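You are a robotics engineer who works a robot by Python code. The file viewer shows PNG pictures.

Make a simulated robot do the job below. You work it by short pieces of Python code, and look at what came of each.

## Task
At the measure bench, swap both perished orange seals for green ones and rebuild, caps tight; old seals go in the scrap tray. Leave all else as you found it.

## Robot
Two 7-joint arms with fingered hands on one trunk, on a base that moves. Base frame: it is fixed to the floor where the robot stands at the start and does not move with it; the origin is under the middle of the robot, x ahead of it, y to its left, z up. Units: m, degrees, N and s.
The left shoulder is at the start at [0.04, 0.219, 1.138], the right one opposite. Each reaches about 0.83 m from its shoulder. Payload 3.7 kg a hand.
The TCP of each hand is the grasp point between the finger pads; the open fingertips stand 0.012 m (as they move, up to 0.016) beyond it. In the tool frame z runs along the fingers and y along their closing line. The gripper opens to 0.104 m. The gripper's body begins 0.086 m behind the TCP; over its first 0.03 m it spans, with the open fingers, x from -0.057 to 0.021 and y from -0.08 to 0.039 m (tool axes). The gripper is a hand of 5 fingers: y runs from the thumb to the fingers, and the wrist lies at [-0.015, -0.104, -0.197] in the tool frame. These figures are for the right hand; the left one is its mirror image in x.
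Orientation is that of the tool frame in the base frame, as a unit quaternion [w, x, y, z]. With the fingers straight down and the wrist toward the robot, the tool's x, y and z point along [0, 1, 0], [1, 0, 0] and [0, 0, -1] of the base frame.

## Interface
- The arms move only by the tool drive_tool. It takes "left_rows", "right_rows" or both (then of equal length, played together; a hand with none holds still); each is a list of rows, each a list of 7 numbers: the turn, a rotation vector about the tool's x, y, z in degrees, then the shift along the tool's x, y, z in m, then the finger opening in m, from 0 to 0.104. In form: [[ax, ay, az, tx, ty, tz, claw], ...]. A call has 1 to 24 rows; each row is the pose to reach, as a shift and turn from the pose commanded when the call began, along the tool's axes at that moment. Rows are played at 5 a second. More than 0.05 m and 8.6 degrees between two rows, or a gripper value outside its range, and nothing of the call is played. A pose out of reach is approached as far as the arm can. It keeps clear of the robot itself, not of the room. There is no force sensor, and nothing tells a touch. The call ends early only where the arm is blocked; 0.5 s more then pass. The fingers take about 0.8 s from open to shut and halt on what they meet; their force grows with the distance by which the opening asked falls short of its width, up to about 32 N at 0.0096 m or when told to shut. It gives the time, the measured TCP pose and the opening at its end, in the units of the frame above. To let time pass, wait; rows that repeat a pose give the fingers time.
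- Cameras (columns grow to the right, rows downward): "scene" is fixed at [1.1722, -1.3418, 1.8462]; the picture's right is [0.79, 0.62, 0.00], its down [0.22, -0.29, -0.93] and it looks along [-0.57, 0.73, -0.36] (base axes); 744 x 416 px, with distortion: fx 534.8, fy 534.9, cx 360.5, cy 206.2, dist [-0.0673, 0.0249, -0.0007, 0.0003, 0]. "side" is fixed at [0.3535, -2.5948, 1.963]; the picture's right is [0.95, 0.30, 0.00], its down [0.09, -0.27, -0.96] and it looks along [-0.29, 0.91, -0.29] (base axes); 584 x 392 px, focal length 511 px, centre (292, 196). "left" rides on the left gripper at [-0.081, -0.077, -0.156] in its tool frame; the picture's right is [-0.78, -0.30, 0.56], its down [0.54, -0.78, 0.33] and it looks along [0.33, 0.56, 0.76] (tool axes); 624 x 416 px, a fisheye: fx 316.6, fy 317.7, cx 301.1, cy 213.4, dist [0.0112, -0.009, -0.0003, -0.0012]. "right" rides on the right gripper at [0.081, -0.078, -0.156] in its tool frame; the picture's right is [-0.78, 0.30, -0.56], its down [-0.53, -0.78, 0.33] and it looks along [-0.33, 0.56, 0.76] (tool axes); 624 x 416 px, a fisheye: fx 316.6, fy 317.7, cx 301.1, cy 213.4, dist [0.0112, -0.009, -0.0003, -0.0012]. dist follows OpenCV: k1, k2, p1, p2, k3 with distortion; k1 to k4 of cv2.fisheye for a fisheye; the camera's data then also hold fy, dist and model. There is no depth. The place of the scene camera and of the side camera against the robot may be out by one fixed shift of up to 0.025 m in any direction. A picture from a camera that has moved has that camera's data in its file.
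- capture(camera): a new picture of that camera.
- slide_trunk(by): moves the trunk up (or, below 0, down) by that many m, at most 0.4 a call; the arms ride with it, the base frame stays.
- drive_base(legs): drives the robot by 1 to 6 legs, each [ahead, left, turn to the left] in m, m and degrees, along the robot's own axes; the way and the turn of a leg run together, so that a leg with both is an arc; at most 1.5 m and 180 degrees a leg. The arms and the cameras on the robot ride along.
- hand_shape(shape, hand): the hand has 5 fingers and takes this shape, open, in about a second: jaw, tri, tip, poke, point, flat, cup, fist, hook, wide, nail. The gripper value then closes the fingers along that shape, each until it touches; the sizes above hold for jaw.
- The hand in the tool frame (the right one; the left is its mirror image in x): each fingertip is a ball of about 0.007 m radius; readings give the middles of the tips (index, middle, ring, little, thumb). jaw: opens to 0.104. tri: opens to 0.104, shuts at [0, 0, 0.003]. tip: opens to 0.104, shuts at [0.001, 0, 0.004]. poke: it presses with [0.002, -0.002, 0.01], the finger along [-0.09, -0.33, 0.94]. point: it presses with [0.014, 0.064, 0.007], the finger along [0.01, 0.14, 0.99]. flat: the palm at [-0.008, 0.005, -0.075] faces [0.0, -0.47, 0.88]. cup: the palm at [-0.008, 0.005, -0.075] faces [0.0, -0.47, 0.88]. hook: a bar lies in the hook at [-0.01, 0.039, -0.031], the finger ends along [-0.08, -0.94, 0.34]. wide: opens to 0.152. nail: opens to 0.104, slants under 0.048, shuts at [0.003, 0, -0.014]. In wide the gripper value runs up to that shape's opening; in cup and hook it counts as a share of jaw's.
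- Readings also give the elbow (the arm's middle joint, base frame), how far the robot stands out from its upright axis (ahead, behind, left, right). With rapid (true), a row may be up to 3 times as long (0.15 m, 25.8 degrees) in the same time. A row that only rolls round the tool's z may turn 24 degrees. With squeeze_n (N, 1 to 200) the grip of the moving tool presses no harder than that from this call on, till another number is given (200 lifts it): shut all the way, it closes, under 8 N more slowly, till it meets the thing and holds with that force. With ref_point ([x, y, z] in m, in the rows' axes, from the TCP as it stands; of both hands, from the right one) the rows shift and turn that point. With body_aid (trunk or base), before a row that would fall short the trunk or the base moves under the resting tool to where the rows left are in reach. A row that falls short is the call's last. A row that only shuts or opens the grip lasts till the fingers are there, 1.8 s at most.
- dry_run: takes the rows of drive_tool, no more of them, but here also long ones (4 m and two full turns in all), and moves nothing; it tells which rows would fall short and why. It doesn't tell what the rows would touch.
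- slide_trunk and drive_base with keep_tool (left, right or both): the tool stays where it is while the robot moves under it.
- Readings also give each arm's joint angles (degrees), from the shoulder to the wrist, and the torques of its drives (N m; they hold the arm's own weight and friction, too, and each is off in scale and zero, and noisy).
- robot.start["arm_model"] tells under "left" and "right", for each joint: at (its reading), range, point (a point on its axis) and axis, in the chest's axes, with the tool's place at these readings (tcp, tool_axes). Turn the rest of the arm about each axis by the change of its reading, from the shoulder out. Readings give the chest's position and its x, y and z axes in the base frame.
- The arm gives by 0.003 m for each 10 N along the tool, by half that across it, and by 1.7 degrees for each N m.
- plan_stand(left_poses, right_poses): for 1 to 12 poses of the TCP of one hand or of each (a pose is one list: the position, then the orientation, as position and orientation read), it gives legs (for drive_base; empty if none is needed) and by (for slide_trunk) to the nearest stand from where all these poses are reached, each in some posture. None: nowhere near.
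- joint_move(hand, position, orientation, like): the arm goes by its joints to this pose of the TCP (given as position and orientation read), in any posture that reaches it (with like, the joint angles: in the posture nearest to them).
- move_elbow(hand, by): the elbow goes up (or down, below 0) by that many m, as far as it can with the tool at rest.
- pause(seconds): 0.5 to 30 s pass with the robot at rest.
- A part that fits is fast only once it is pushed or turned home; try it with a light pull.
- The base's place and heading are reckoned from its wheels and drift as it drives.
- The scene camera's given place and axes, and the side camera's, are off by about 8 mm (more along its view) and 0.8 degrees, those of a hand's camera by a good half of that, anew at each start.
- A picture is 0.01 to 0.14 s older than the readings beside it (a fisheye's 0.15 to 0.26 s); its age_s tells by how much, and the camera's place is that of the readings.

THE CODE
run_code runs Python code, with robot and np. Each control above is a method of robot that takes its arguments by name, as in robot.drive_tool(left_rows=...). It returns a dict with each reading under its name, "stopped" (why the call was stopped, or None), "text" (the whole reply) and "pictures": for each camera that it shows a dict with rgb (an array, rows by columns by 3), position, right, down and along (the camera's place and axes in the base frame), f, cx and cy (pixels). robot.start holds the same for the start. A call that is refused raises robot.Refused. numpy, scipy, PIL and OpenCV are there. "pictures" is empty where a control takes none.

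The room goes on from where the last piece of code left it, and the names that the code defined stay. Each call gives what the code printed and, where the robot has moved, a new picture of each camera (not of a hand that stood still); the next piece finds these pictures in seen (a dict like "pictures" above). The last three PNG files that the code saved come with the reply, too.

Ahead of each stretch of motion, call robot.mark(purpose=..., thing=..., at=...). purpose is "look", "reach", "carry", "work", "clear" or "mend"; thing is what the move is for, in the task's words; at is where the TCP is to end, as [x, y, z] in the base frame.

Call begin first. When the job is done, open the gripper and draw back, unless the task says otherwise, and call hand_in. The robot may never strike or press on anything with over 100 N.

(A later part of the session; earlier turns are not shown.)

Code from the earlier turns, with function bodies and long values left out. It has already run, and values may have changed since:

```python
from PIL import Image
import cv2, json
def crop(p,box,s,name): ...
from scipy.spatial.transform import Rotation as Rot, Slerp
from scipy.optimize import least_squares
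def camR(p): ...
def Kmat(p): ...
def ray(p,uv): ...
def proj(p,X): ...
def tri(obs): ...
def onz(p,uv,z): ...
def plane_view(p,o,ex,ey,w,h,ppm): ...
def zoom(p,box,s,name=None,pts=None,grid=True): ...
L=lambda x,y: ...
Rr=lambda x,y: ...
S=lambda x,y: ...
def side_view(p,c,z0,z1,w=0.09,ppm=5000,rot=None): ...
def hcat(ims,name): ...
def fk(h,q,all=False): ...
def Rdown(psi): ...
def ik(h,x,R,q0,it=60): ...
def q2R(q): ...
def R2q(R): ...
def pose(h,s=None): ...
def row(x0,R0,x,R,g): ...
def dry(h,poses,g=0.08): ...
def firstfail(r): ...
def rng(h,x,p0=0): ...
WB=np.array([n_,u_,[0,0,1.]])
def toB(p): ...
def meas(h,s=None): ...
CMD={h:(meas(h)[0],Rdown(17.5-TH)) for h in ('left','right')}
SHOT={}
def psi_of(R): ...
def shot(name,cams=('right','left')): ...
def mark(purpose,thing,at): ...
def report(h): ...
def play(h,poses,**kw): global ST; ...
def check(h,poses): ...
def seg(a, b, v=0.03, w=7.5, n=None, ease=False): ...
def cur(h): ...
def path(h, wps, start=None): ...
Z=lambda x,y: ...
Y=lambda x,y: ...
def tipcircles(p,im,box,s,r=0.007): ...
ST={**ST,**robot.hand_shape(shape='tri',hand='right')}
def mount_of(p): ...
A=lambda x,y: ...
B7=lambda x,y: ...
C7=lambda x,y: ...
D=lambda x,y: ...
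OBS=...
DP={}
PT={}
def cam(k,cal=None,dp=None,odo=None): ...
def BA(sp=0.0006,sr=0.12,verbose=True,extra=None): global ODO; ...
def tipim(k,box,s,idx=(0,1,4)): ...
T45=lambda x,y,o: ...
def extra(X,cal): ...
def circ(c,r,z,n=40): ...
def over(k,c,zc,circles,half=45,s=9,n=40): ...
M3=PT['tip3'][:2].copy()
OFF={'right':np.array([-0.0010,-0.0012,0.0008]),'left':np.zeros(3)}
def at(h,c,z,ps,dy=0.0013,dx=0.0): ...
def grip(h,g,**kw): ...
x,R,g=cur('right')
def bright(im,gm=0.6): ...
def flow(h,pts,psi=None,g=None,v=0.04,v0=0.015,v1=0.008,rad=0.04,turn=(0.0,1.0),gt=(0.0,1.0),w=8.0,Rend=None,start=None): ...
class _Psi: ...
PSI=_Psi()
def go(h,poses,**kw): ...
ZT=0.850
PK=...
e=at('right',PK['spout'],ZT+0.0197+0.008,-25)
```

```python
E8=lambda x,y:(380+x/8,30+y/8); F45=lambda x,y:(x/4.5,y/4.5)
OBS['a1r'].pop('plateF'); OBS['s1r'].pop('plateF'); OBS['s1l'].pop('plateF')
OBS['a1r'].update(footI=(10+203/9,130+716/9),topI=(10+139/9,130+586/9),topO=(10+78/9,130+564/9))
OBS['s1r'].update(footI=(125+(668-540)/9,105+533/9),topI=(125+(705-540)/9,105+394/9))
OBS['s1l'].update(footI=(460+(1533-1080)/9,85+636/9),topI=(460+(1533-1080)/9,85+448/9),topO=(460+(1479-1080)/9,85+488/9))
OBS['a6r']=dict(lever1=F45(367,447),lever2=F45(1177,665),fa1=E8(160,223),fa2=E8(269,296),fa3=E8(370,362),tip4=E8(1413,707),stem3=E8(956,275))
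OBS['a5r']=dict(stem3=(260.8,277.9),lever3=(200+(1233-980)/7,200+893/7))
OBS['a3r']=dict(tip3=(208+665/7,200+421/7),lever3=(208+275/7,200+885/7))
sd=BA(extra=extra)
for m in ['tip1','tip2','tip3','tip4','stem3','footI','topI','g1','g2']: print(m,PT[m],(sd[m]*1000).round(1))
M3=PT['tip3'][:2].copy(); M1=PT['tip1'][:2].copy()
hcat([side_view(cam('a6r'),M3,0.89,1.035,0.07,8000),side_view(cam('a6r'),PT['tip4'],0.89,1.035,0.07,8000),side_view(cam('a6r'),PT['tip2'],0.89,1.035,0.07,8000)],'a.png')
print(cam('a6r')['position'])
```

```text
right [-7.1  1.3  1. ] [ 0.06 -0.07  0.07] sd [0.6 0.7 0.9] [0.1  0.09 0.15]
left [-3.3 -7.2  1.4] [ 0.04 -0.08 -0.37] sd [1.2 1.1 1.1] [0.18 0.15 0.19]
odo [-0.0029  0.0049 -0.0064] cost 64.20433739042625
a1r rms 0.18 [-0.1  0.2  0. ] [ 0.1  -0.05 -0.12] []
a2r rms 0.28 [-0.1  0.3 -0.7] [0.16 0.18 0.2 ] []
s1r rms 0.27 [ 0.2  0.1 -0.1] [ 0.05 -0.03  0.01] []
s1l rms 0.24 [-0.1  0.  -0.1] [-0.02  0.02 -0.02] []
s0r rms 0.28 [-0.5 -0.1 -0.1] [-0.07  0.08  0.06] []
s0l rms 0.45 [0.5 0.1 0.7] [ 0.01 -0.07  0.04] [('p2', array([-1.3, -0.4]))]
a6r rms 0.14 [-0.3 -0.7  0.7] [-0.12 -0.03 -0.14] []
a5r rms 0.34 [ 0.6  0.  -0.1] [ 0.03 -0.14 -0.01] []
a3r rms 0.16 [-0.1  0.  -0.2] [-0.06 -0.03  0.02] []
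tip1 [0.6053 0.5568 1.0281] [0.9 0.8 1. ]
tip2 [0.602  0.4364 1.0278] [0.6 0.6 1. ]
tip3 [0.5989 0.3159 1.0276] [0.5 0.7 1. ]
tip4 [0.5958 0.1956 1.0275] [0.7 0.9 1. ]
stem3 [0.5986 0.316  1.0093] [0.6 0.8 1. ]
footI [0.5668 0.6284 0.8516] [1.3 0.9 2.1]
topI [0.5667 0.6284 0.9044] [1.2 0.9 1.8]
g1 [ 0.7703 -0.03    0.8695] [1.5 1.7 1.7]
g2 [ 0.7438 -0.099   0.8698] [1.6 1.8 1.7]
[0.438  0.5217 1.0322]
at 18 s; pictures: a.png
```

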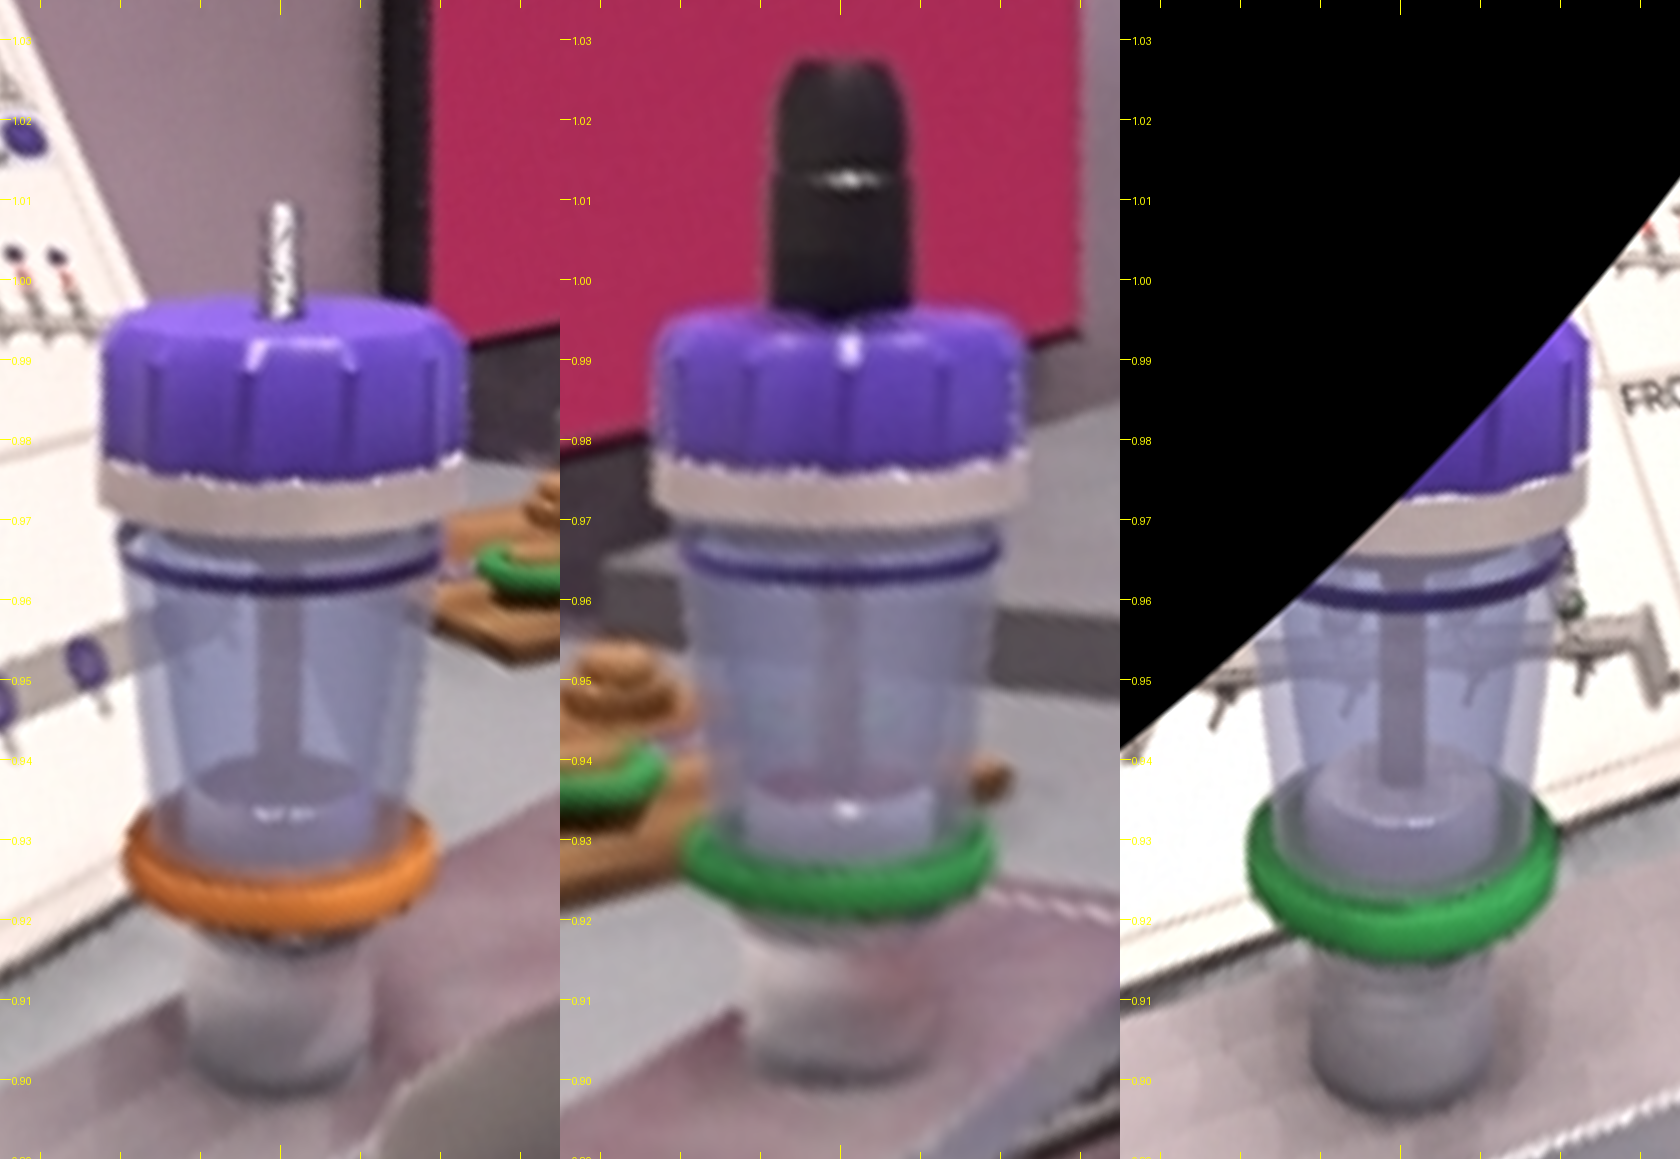

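```python
x,R,g=cur('right')
play('right',[(x-[0,0,d],R,g) for d in (0.004,0.0068,0.008)]); shot('a7',['right'])
hcat([bright(zoom(SHOT['a6r'],(240,220,330,320),9),0.7),bright(zoom(SHOT['a7r'],(240,220,330,320),9),0.7)],'a.png')
def locate(k,obs,sp=0.001,sr=0.15):
    # refine the pose of one shot from known points
    X=np.array([PT[m] for m in obs]); U=np.array(list(obs.values()))
    f=lambda d:np.r_[((proj(cam(k,dp=d),X)-U)/0.4).ravel(),d[:3]/sp,d[3:]/np.radians(sr)]
    s=least_squares(f,np.zeros(6),x_scale=0.001); DP[k]=s.x; return cam(k)['tool']
def track(k0,k1,names,hw=9):
    # follow known points from shot k0 into shot k1 by patch matching
    p0,p1=cam(k0),cam(k1); out={}
    g0=cv2.cvtColor(p0['rgb'],cv2.COLOR_RGB2GRAY).astype(np.float32); g1=cv2.cvtColor(p1['rgb'],cv2.COLOR_RGB2GRAY).astype(np.float32)
    for m in names:
        X=PT[m]; v=X-p0['position']; dist=np.linalg.norm(v); v/=dist
        nrm=NRM.get(m,v); e1=np.cross(nrm,[0.1,0.2,1.]); e1/=np.linalg.norm(e1); e2=np.cross(nrm,e1); st=dist/317/3
        def patch(p,g,n):
            a,b=np.meshgrid(np.arange(-n,n+1),np.arange(-n,n+1)); q=proj(p,X+st*(a[...,None]*e1+b[...,None]*e2)).astype(np.float32)
            if q.min()<0 or q[...,0].max()>623 or q[...,1].max()>415: return None
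            return cv2.remap(g,q[...,0],q[...,1],cv2.INTER_CUBIC)
        t,im=patch(p0,g0,hw*3),patch(p1,g1,hw*3+12)
        if t is None or im is None: continue
        c=cv2.matchTemplate(im,t,cv2.TM_CCOEFF_NORMED); i,j=np.unravel_index(c.argmax(),c.shape)
        if c.max()<0.8 or min(i,j)<1 or max(i,j)>23: continue
        sub=lambda a,b,cc:0.5*(a-cc)/(a-2*b+cc)
        out[m]=proj(p1,X+st*((j-12+sub(*c[i,j-1:j+2]))*e1+(i-12+sub(*c[i-1:i+2,j]))*e2))
    return out
nc=np.cross(PT['fa1']-PT['f1']+PT['fa4']-PT['f2'],PT['i10']-PT['fa4']+PT['green7']-PT['f2']); nc/=np.linalg.norm(nc); print(nc)
NRM={m:nc for m in ['fa1','fa2','fa3','fa4','f1','f2','f3','f4','green7','i10','sp6','sp11','c5']}
o=track('a6r','a7r',['lever1','lever2','fa1','fa2','fa3','tip4','stem3']); print(o.keys())
print(cam('a6r')['tool'][0],locate('a7r',o)[0])
```

```text
right t 19.4 stopped None meas [0.4757 0.4221 0.8696] psi -25.0 d(mm) [0.9 0.3 0.7] dR [-0.2   0.16 -0.02] gap 0.0088
  q [104.1, 7.2, -116.7, 118.1, -115.2, 88.7, -40.9] tau [10.69, 1.19, 3.12, -0.66, -0.92, 0.51, 0.03] chest z 1.1372
[-0.8648 -0.0845  0.495 ]
dict_keys(['lever1', 'lever2', 'fa1', 'fa2', 'fa3', 'tip4', 'stem3'])
[0.4745 0.422  0.8784] [0.4751 0.4219 0.8685]
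at 19 s; pictures: scene, right, side, a.png
```

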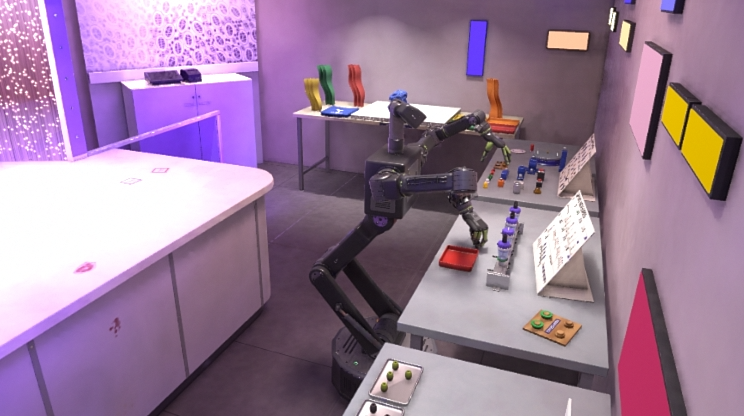

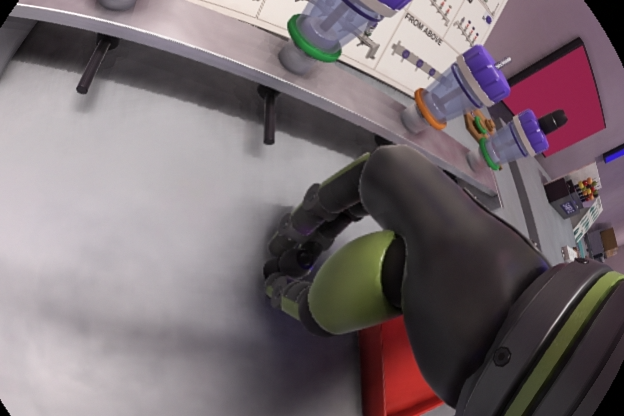

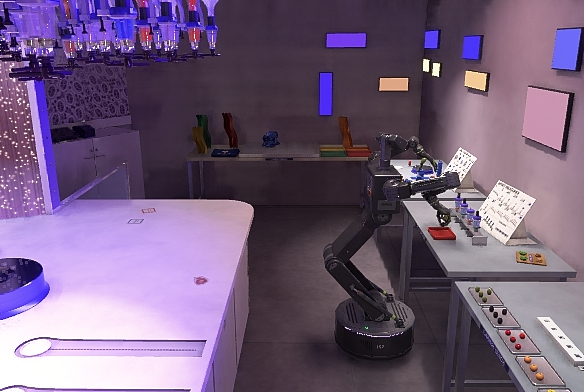

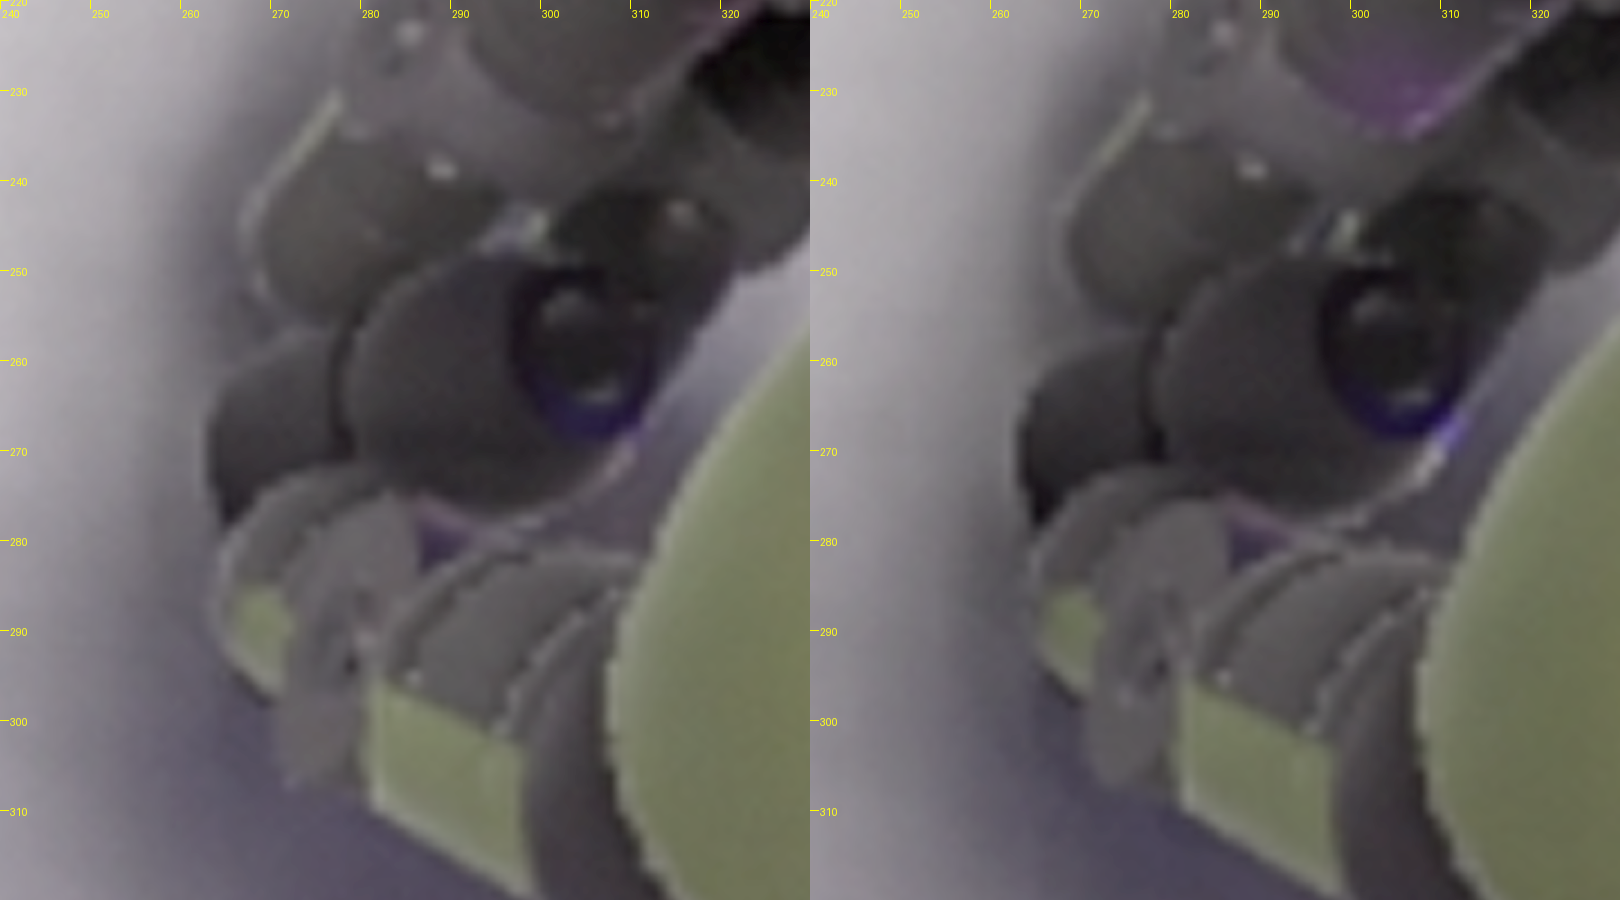

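```python
def tau(h,n=1):
    return np.array(ST[h+'_joint torques'])
def jac(h):
    x,R,pts,axs=fk(h,ST[h+'_joint angles'],True); C=WB@np.array(ST['chest axes']).T
    return np.r_[C@np.cross(axs,x-pts).T,C@axs.T]
SIG=np.array([0.45,0.45,0.25,0.25,0.2,0.12,0.04])
def force(h,t0,tz=False):
    J=jac(h); A_=-(J[[0,1,2,5]] if tz else J[:3]).T/SIG[:,None]; f=np.linalg.lstsq(A_,(tau(h)-t0)/SIG,rcond=None)[0]; return f.round(2)
t6=np.array([11.25,1.92,3.39,-0.39,-0.68,0.69,0.0]); t7=tau('right'); print(jac('right').round(2),force('right',t6))
x,R,g=cur('right')
play('right',[(x-[0,0,0.002],R,g)]); shot('a8',['right']); print(force('right',t7))
o=track('a6r','a8r',['lever1','lever2','fa1','fa2','fa3','tip4','stem3']); print(locate('a8r',o)[0])
hcat([bright(zoom(SHOT['a7r'],(240,220,330,320),9),0.7),bright(zoom(SHOT['a8r'],(240,220,330,320),9),0.7)],'a.png')
```

```text
[[ 0.27  0.19 -0.01 -0.34 -0.18  0.08  0.03]
 [-0.   -0.28  0.34 -0.01 -0.1  -0.2   0.03]
 [ 0.35  0.05  0.24 -0.06 -0.08  0.07  0.01]
 [-0.01  0.24  0.96 -0.16 -0.26 -0.79  0.54]
 [-1.   -0.   -0.13  0.45  0.84 -0.46 -0.26]
 [ 0.   -0.97  0.24  0.88 -0.47 -0.39 -0.8 ]] [-1.14 -0.88  2.18]
right t 19.9 stopped None meas [0.4744 0.4227 0.8675] psi -25.0 d(mm) [-0.4  1.   0.6] dR [-0.2   0.16 -0.02] gap 0.0089
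  q [103.9, 7.2, -117.0, 118.2, -115.5, 88.6, -40.6] tau [10.67, 0.98, 3.09, -0.42, -0.59, 0.52, 0.03] chest z 1.1371
[ 0.86  0.26 -0.28]
[0.4751 0.422  0.8683]
at 20 s; pictures: scene, side, a.png
```

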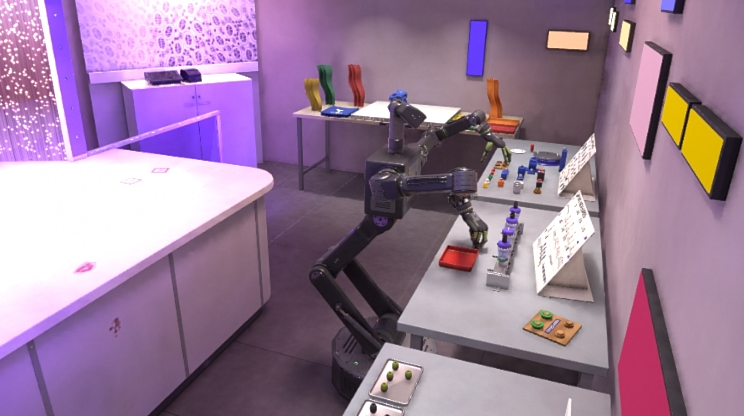

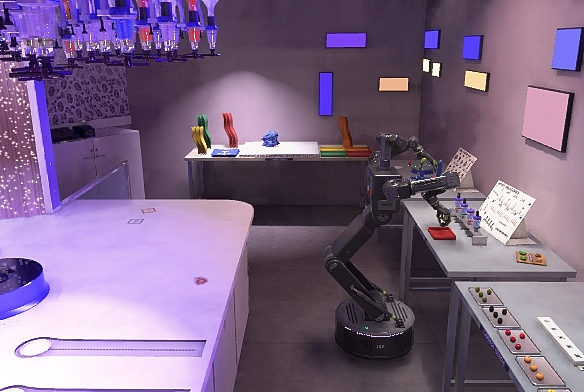

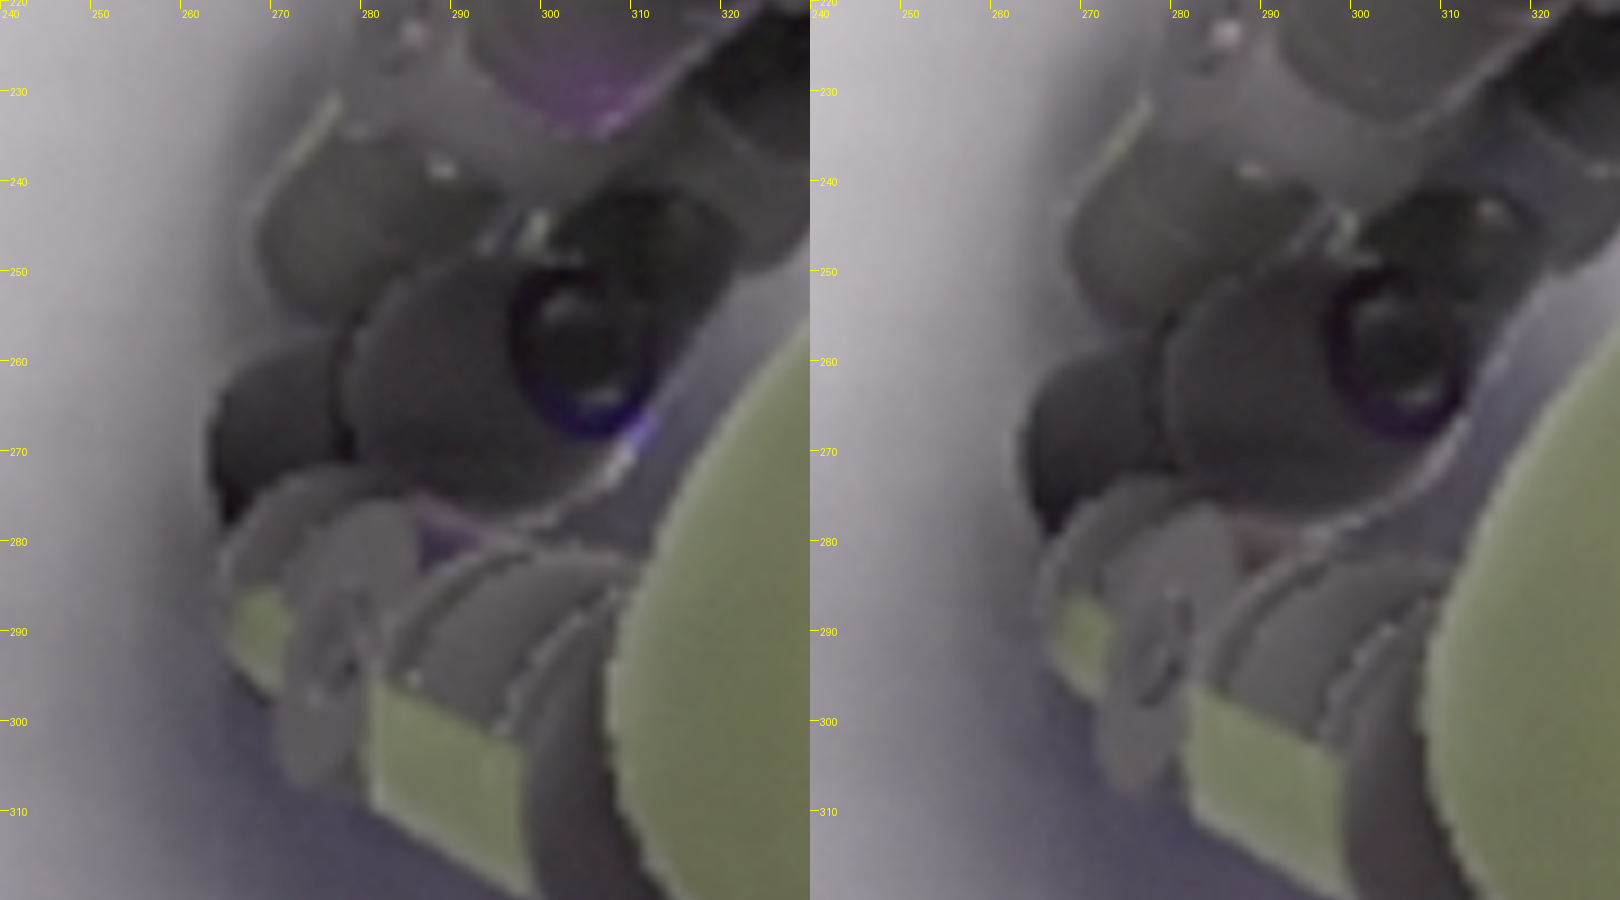

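```python
print(SHOT['a8r']['age_s'],SHOT['a7r']['age_s'])
r=robot.capture(camera='right'); print(r['text'])
shot('a9',['right'])
o=track('a6r','a9r',['lever1','lever2','fa1','fa2','fa3','tip4','stem3']); print(locate('a9r',o)[0],DP['a9r'],DP['a8r'],DP['a7r'])
for k in ('a7r','a8r','a9r'): print(k,track('a6r',k,['lever1','lever2','stem3']))
hcat([bright(zoom(SHOT[k],(250,230,320,310),8),0.7) for k in ('a7r','a8r','a9r')],'a.png')
```

```text
0.221 0.222
taken
[0.4751 0.422  0.8683] [ 0.0006 -0.0007  0.0008  0.0007 -0.0004 -0.0013] [ 0.0006 -0.0007  0.0008  0.0007 -0.0004 -0.0013] [-0.0006 -0.0002 -0.0011  0.0015  0.0004 -0.0013]
a7r {'lever1': array([81.4518, 89.4553]), 'lever2': array([268.7171, 141.1998]), 'stem3': array([509.8255,  58.023 ])}
a8r {'lever1': array([81.802 , 89.3607]), 'lever2': array([268.8875, 141.1268]), 'stem3': array([509.9823,  58.0544])}
a9r {'lever1': array([81.7995, 89.3592]), 'lever2': array([268.8861, 141.1291]), 'stem3': array([509.9635,  58.0861])}
at 20 s; pictures: a.png
```

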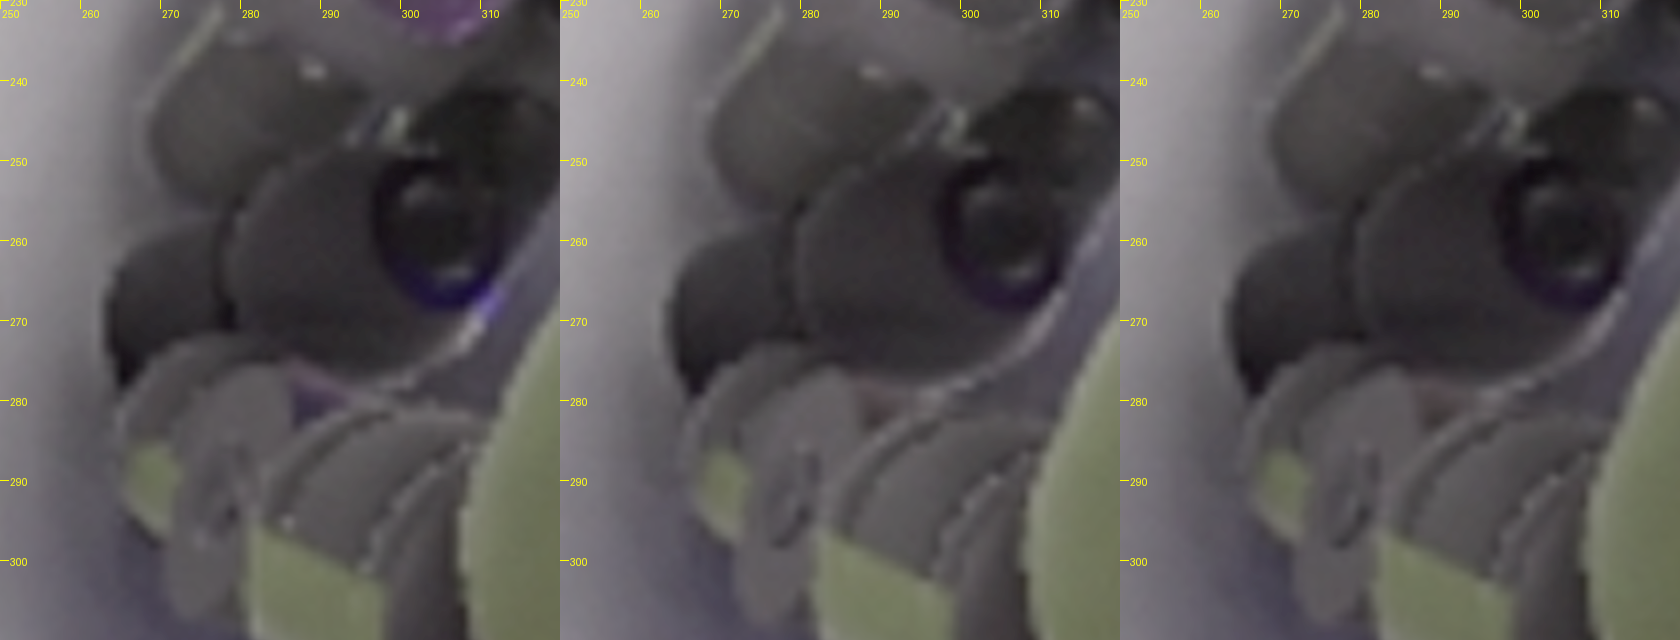

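```python
def rest(h='right'):
    global ST
    ST={**ST,**robot.pause(seconds=0.5)}; report(h)
rest(); shot('a9',['right']); print(force('right',t7))
o=track('a6r','a9r',['lever1','lever2','fa1','fa2','fa3','tip4','stem3']); print(locate('a9r',o)[0],o)
hcat([bright(zoom(SHOT[k],(250,230,320,310),8),0.7) for k in ('a7r','a8r','a9r')],'a.png')
```

```text
right t 20.4 stopped None meas [0.4744 0.4227 0.8675] psi -25.0 d(mm) [-0.4  1.   0.6] dR [-0.2   0.16 -0.02] gap 0.0089
  q [103.9, 7.2, -117.0, 118.2, -115.5, 88.6, -40.7] tau [10.8, 0.77, 3.15, -0.42, -0.7, 0.52, 0.03] chest z 1.1371
[ 0.83  0.12 -0.51]
[0.4745 0.4214 0.8669] {'lever1': array([81.2067, 86.4324]), 'lever2': array([269.1199, 139.0443]), 'fa1': array([406.0027,  52.4979]), 'fa2': array([419.7795,  62.2259]), 'fa3': array([432.2611,  70.8421]), 'tip4': array([565.7947, 113.0297]), 'stem3': array([511.0437,  56.2465])}
at 20 s; pictures: scene, side, a.png
```

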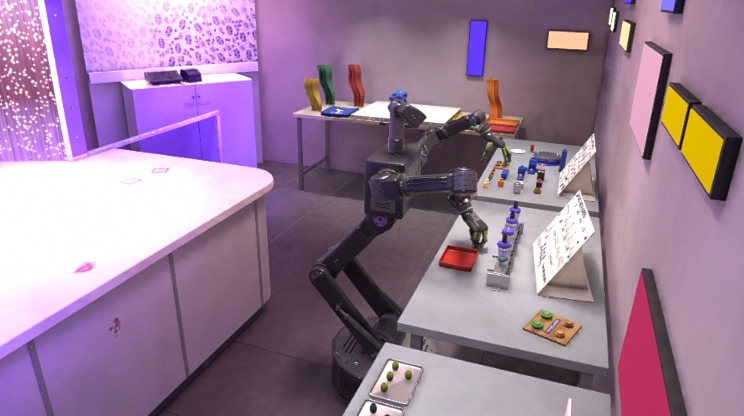

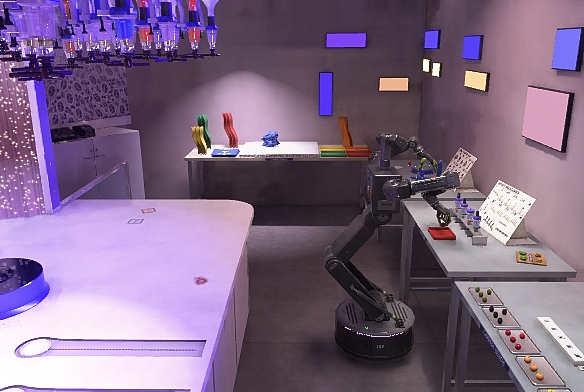

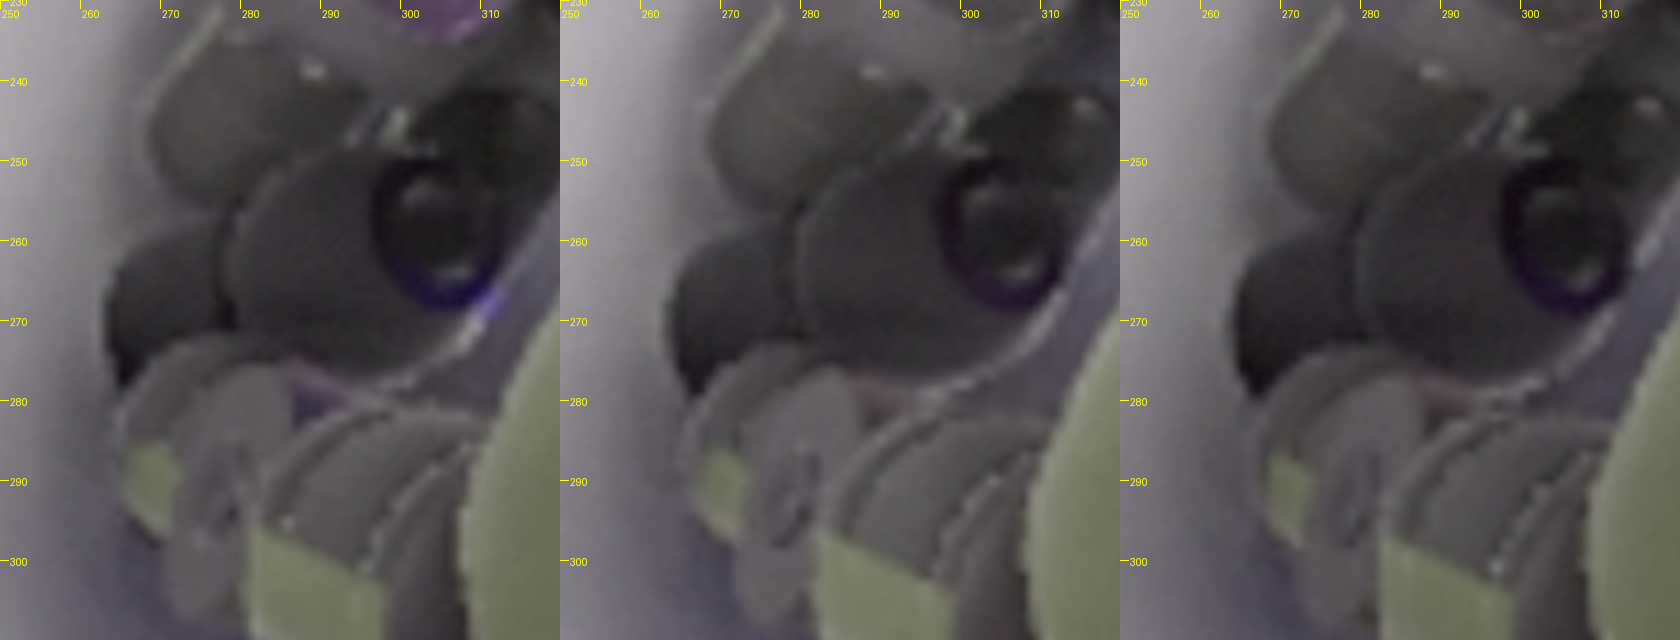

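```python
def topview(k,box,z,ppm=1000):
    a0,a1,b0,b1=box; return plane_view(cam(k),[a1,b1,z],[0,-1,0],[-1,0,0],b1-b0,a1-a0,ppm)
def bp(im,s1=1.5,s2=8):
    g=np.log(im.astype(np.float32).mean(2)+1); return cv2.GaussianBlur(g,(0,0),s1)-cv2.GaussianBlur(g,(0,0),s2)
box=(0.36,0.55,0.47,0.68)
hcat([Image.fromarray(np.clip(128+bp(topview(k,box,0.848))*8000,0,255).astype(np.uint8)).resize((420,380)) for k in ('a9r','a1r','s1r','s1l')],'a.png')
for k0,k1,box in [('a9r','a1r',(0.39,0.53,0.49,0.62)),('a9r','s1r',(0.39,0.53,0.49,0.62)),('a9r','s1l',(0.39,0.53,0.49,0.62)),('s1l','s1r',(0.36,0.54,0.5,0.8)),('s1l','a1r',(0.39,0.53,0.49,0.65))]:
    zs=np.arange(0.83,0.87,0.001); c=[np.corrcoef(bp(topview(k0,box,z))[10:-10,10:-10].ravel(),bp(topview(k1,box,z))[10:-10,10:-10].ravel())[0,1] for z in zs]
    print(k0,k1,zs[np.argmax(c)],np.round(c,2)[::3])
```

```text
a9r a1r 0.869 [-0.02 -0.02 -0.02 -0.02 -0.02 -0.02 -0.01 -0.01 -0.    0.    0.01  0.02  0.03  0.04]
a9r s1r 0.869 [ 0.02  0.01  0.   -0.   -0.01 -0.01 -0.01 -0.01 -0.    0.    0.01  0.03  0.04  0.05]
a9r s1l 0.87 [-0.   -0.   -0.    0.    0.    0.    0.    0.    0.   -0.   -0.    0.    0.    0.01]
s1l s1r 0.852 [-0.11 -0.11 -0.1  -0.06 -0.01  0.04  0.08  0.11  0.1   0.07  0.02 -0.01 -0.02 -0.03]
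s1l a1r 0.858 [-0.01 -0.01 -0.01 -0.01 -0.   -0.   -0.   -0.   -0.   -0.   -0.   -0.   -0.   -0.  ]
at 20 s; pictures: a.png
```

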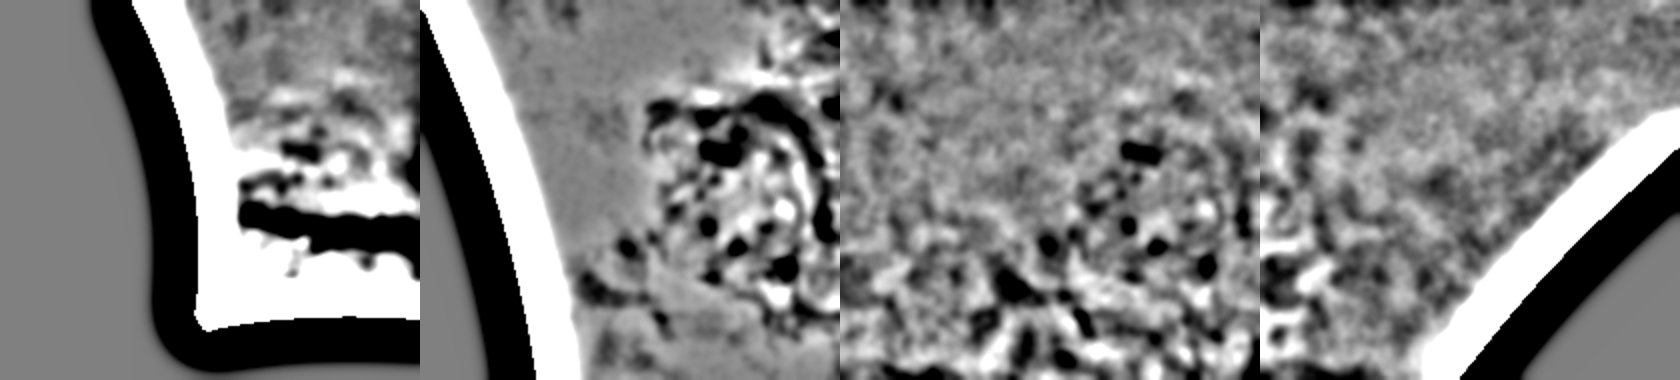

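```python
x,R,g=cur('right'); t9=(t7+tau('right'))/2
play('right',[(x-[0,0,0.0015],R,g),(x-[0,0,0.0025],R,g)]); print(force('right',t9)); rest(); print(force('right',t9)); shot('a10',['right'])
o=track('a6r','a10r',['lever1','lever2','fa1','fa2','fa3','tip4','stem3']); print(locate('a10r',o)[0],o)
hcat([bright(zoom(SHOT[k],(250,230,320,310),8),0.7) for k in ('a7r','a9r','a10r')],'a.png')
```

```text
right t 21.2 stopped None meas [0.4733 0.4227 0.8664] psi -25.1 d(mm) [-1.6  0.9  2. ] dR [-0.1  -0.05 -0.09] gap 0.0088
  q [103.8, 6.9, -117.0, 118.0, -115.6, 88.6, -40.6] tau [9.73, 1.16, 2.8, -0.29, -0.63, 0.17, 0.04] chest z 1.1371
[ 0.12 -0.67  2.56]
right t 21.7 stopped None meas [0.474  0.4226 0.8668] psi -25.0 d(mm) [-0.8  0.9  2.4] dR [-0.06 -0.15 -0.02] gap 0.0085
  q [103.8, 6.9, -117.0, 118.0, -115.6, 88.6, -40.6] tau [9.97, 1.7, 2.59, -0.23, -0.34, 0.34, -0.02] chest z 1.1371
[0.69 0.5  1.94]
[0.4746 0.4227 0.866 ] {'lever1': array([83.3085, 86.4208]), 'lever2': array([271.5919, 139.3445]), 'fa1': array([406.8609,  52.9705]), 'fa2': array([420.5056,  62.7137]), 'fa3': array([433.038 ,  71.3282]), 'tip4': array([566.3503, 113.257 ]), 'stem3': array([511.945 ,  56.5696])}
at 22 s; pictures: scene, side, a.png
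```

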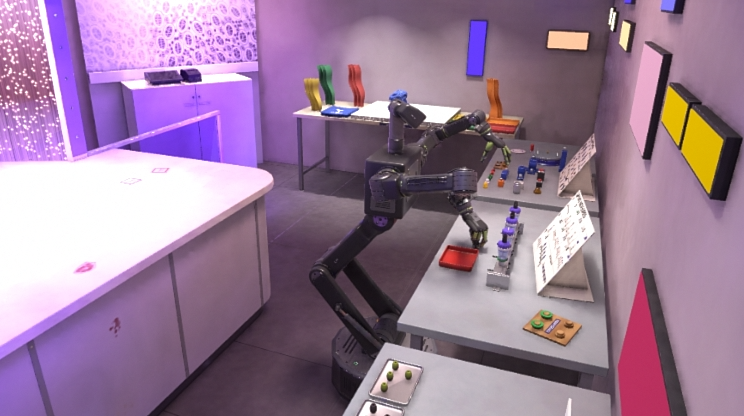

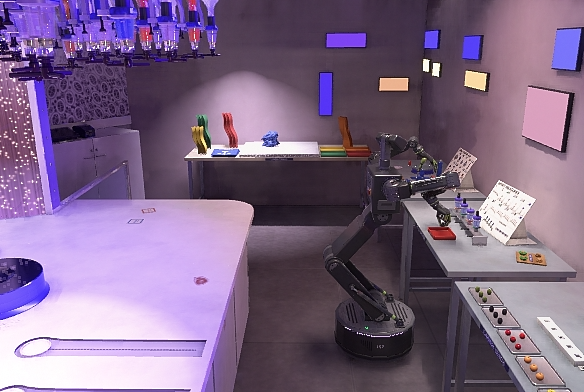

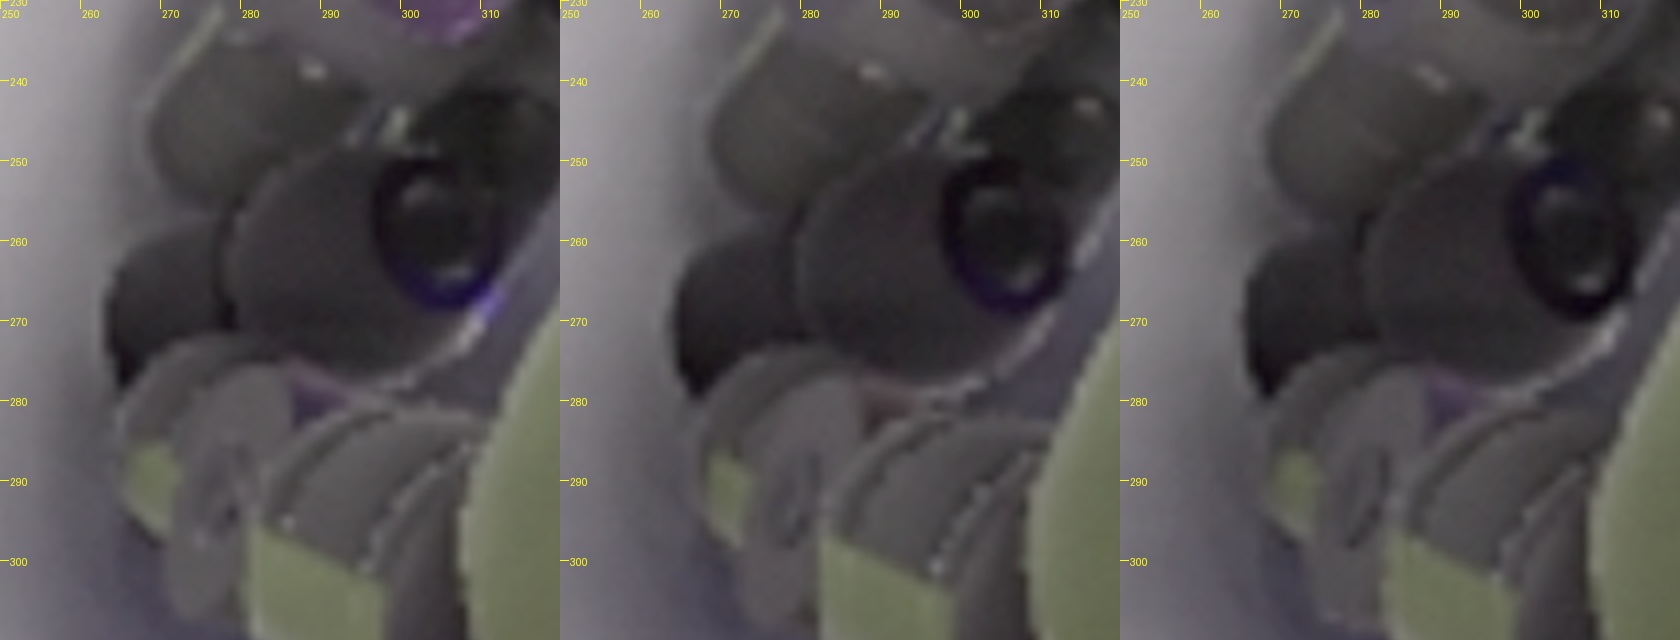

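```python
ZT=0.848; OFF['right']=np.array([-0.0007,0.0002,0.0006])
SP_CMD=CMD['right'][0].copy()
x,R,g=cur('right')
mark('clear','black spout',x+[0,0,0.05])
play('right',[(x+[0,0,0.001],R,0.014),(x+[0,0,0.0015],R,0.022),(x+[0,0,0.002],R,0.032),(x+[0,0,0.008],R,0.04)])
ZC=0.990
def capat(h,c,ps,z=ZC,dy=0.0007): return at(h,c,z,ps,dy)
PS0=-165
e=capat('right',M3,PS0)
p=flow('right',[(x[0],x[1],1.04),(e[0],e[1],1.06),e+[0,0,0.03]],psi=PS0,g=0.07,rad=0.06,turn=(0.15,0.95),gt=(0.2,0.8),v0=0.012,v1=0.015)
print(len(p))
st=[(capat('right',M3,ps),Rdown(ps),0.07) for ps in range(PS0,51,10)]
print(check('right',p),check('right',p[::3]+st[::2]))
```

```text
right t 23.8 stopped None meas [0.4738 0.4213 0.8739] psi -25.1 d(mm) [-1.  -0.4  1.5] dR [-0.15  0.06 -0.09] gap 0.0378
  q [104.6, 7.5, -116.3, 118.6, -114.7, 88.9, -41.0] tau [11.31, 1.9, 3.35, -0.43, -0.77, 0.54, 0.01] chest z 1.1371
21
right hand would fall short: row 19, 20, 21 (row 19: joint 3, 6 at its end (1 is at the shoulder); short by 0.02 m and 8.0 degrees; the last pose is in reach with the trunk moved by 0.05 m; with body_aid the robot looks for a place from which the rows are in reach)
right fingertips at the last pose, as now bent (base frame): [[0.457, 0.461, 1.016], [0.447, 0.476, 1.016], [0.468, 0.508, 1.075], [0.463, 0.518, 1.082], [0.499, 0.498, 1.017]]
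right hand would fall short: row 7, 8 (row 7: joint 3, 6 at its end (1 is at the shoulder); short by 0.016 m and 8.0 degrees; another posture of the arm reaches the last pose; with body_aid the robot looks for a place from which the rows are in reach)
right fingertips at the last pose, as now bent (base frame): [[0.483, 0.509, 0.986], [0.498, 0.498, 0.986], [0.49, 0.461, 1.045], [0.497, 0.453, 1.052], [0.457, 0.46, 0.987]]
False False
at 24 s; pictures: scene, right, side
```

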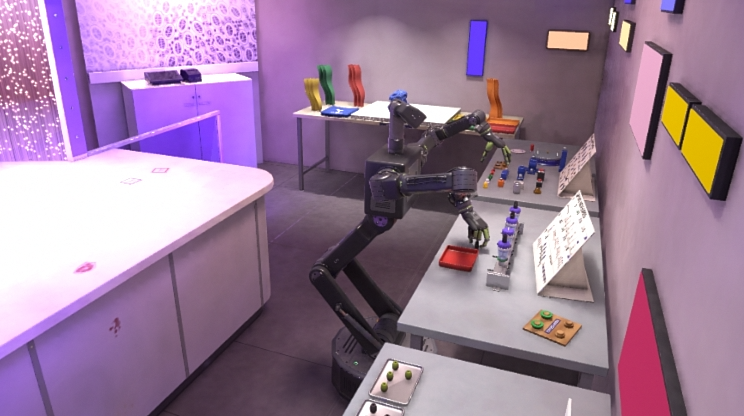

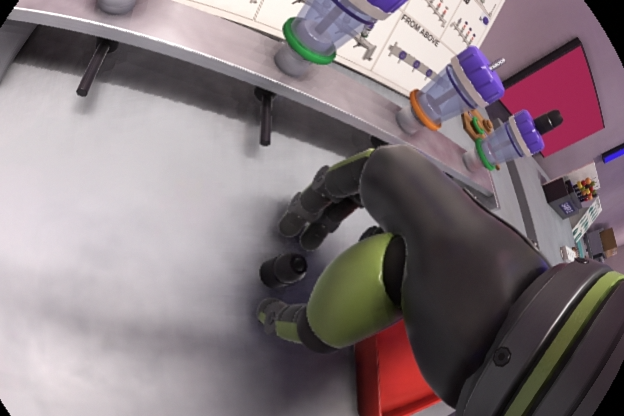

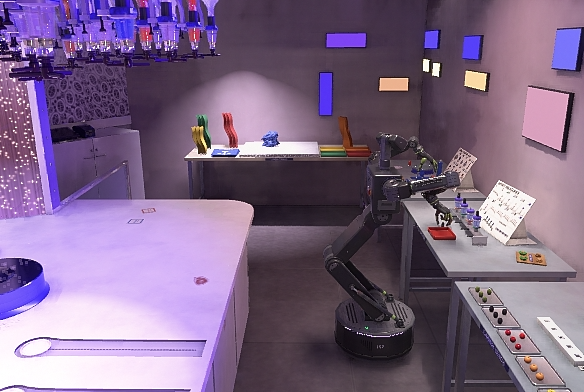

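```python
shot('a11',['right'])
x,R,g=cur('right')
def quiet(h,poses):
    x0,R0=CMD[h]; idx=np.unique(np.linspace(0,len(poses)-1,min(24,len(poses))).round().astype(int))
    t=robot.dry_run(**{h+'_rows':[row(x0,R0,*poses[i]) for i in idx]})['text']; return True if 'every row is in reach' in t else t[:130]
for PS0 in (-150,-140,-130):
    e=capat('right',M3,PS0)
    p=flow('right',[(x[0],x[1],1.02),(e[0],e[1],1.045),e+[0,0,0.02]],psi=PS0,g=0.07,rad=0.06,turn=(0.15,0.95),gt=(0.2,0.8),v0=0.012,v1=0.015)
    st=[(capat('right',M3,ps),Rdown(ps),0.07) for ps in range(PS0,46,5)]
    print(PS0,quiet('right',p),quiet('right',p[::2]+st[::3]+st[-1:]))
```

```text
-150 right hand would fall short: row 18 (row 18: joint 3, 6 at its end (1 is at the shoulder); short by 0.008 m and 3.0 degrees; anoth True
-140 True True
-130 True True
at 24 s; pictures: scene, side
```

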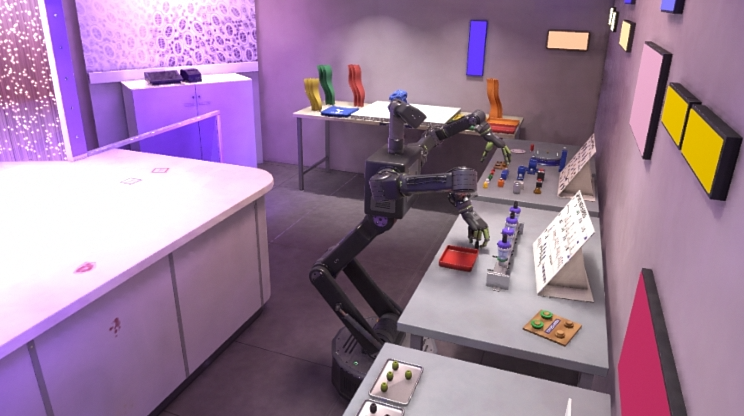

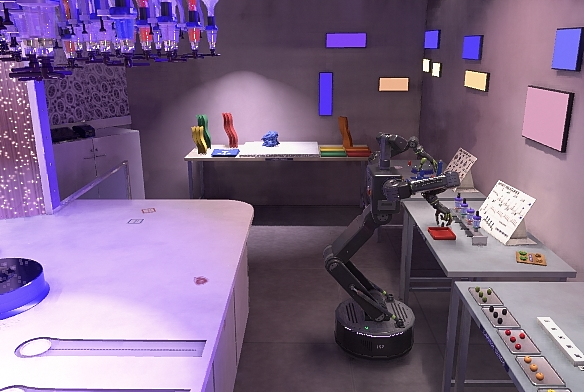

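```python
PS0=-135; e=capat('right',M3,PS0)
mark('reach','purple cap of the third measure',e)
p=flow('right',[(x[0],x[1],1.03),(e[0],e[1],1.05),e],psi=PS0,g=0.066,rad=0.05,turn=(0.15,0.85),gt=(0.2,0.7),v0=0.012,v1=0.006)
print(len(p)); go('right',p); shot('b1',['right']); print(ST['right_fingertips'])
model=[(0.0028,1.0095),(0.0028,0.9955),(0.0225,0.978),(0.0195,0.928)]
hcat([bright(over('b1r',M3,0.99,model,70,7),0.7),bright(over('b1r',M3,0.99,None,70,7),0.7)],'a.png')
```

```text
20
right t 28.3 stopped None meas [0.5993 0.3154 0.9899] psi -135.2 d(mm) [-0.8 -0.8  0.5] dR [-0.16 -0.04 -0.21] gap 0.0668
  q [111.3, -0.8, -131.0, 48.8, -51.8, 113.7, -9.5] tau [14.24, 1.41, 1.69, -2.48, -0.35, 0.87, -0.01] chest z 1.1349
[[0.0089, 0.04, 0.0038], [-0.0085, 0.0402, 0.004], [-0.0246, -0.0064, -0.055], [-0.0359, -0.0084, -0.0624], [-0.0009, -0.041, 0.0034]]
at 28 s; pictures: scene, right, side, a.png
```

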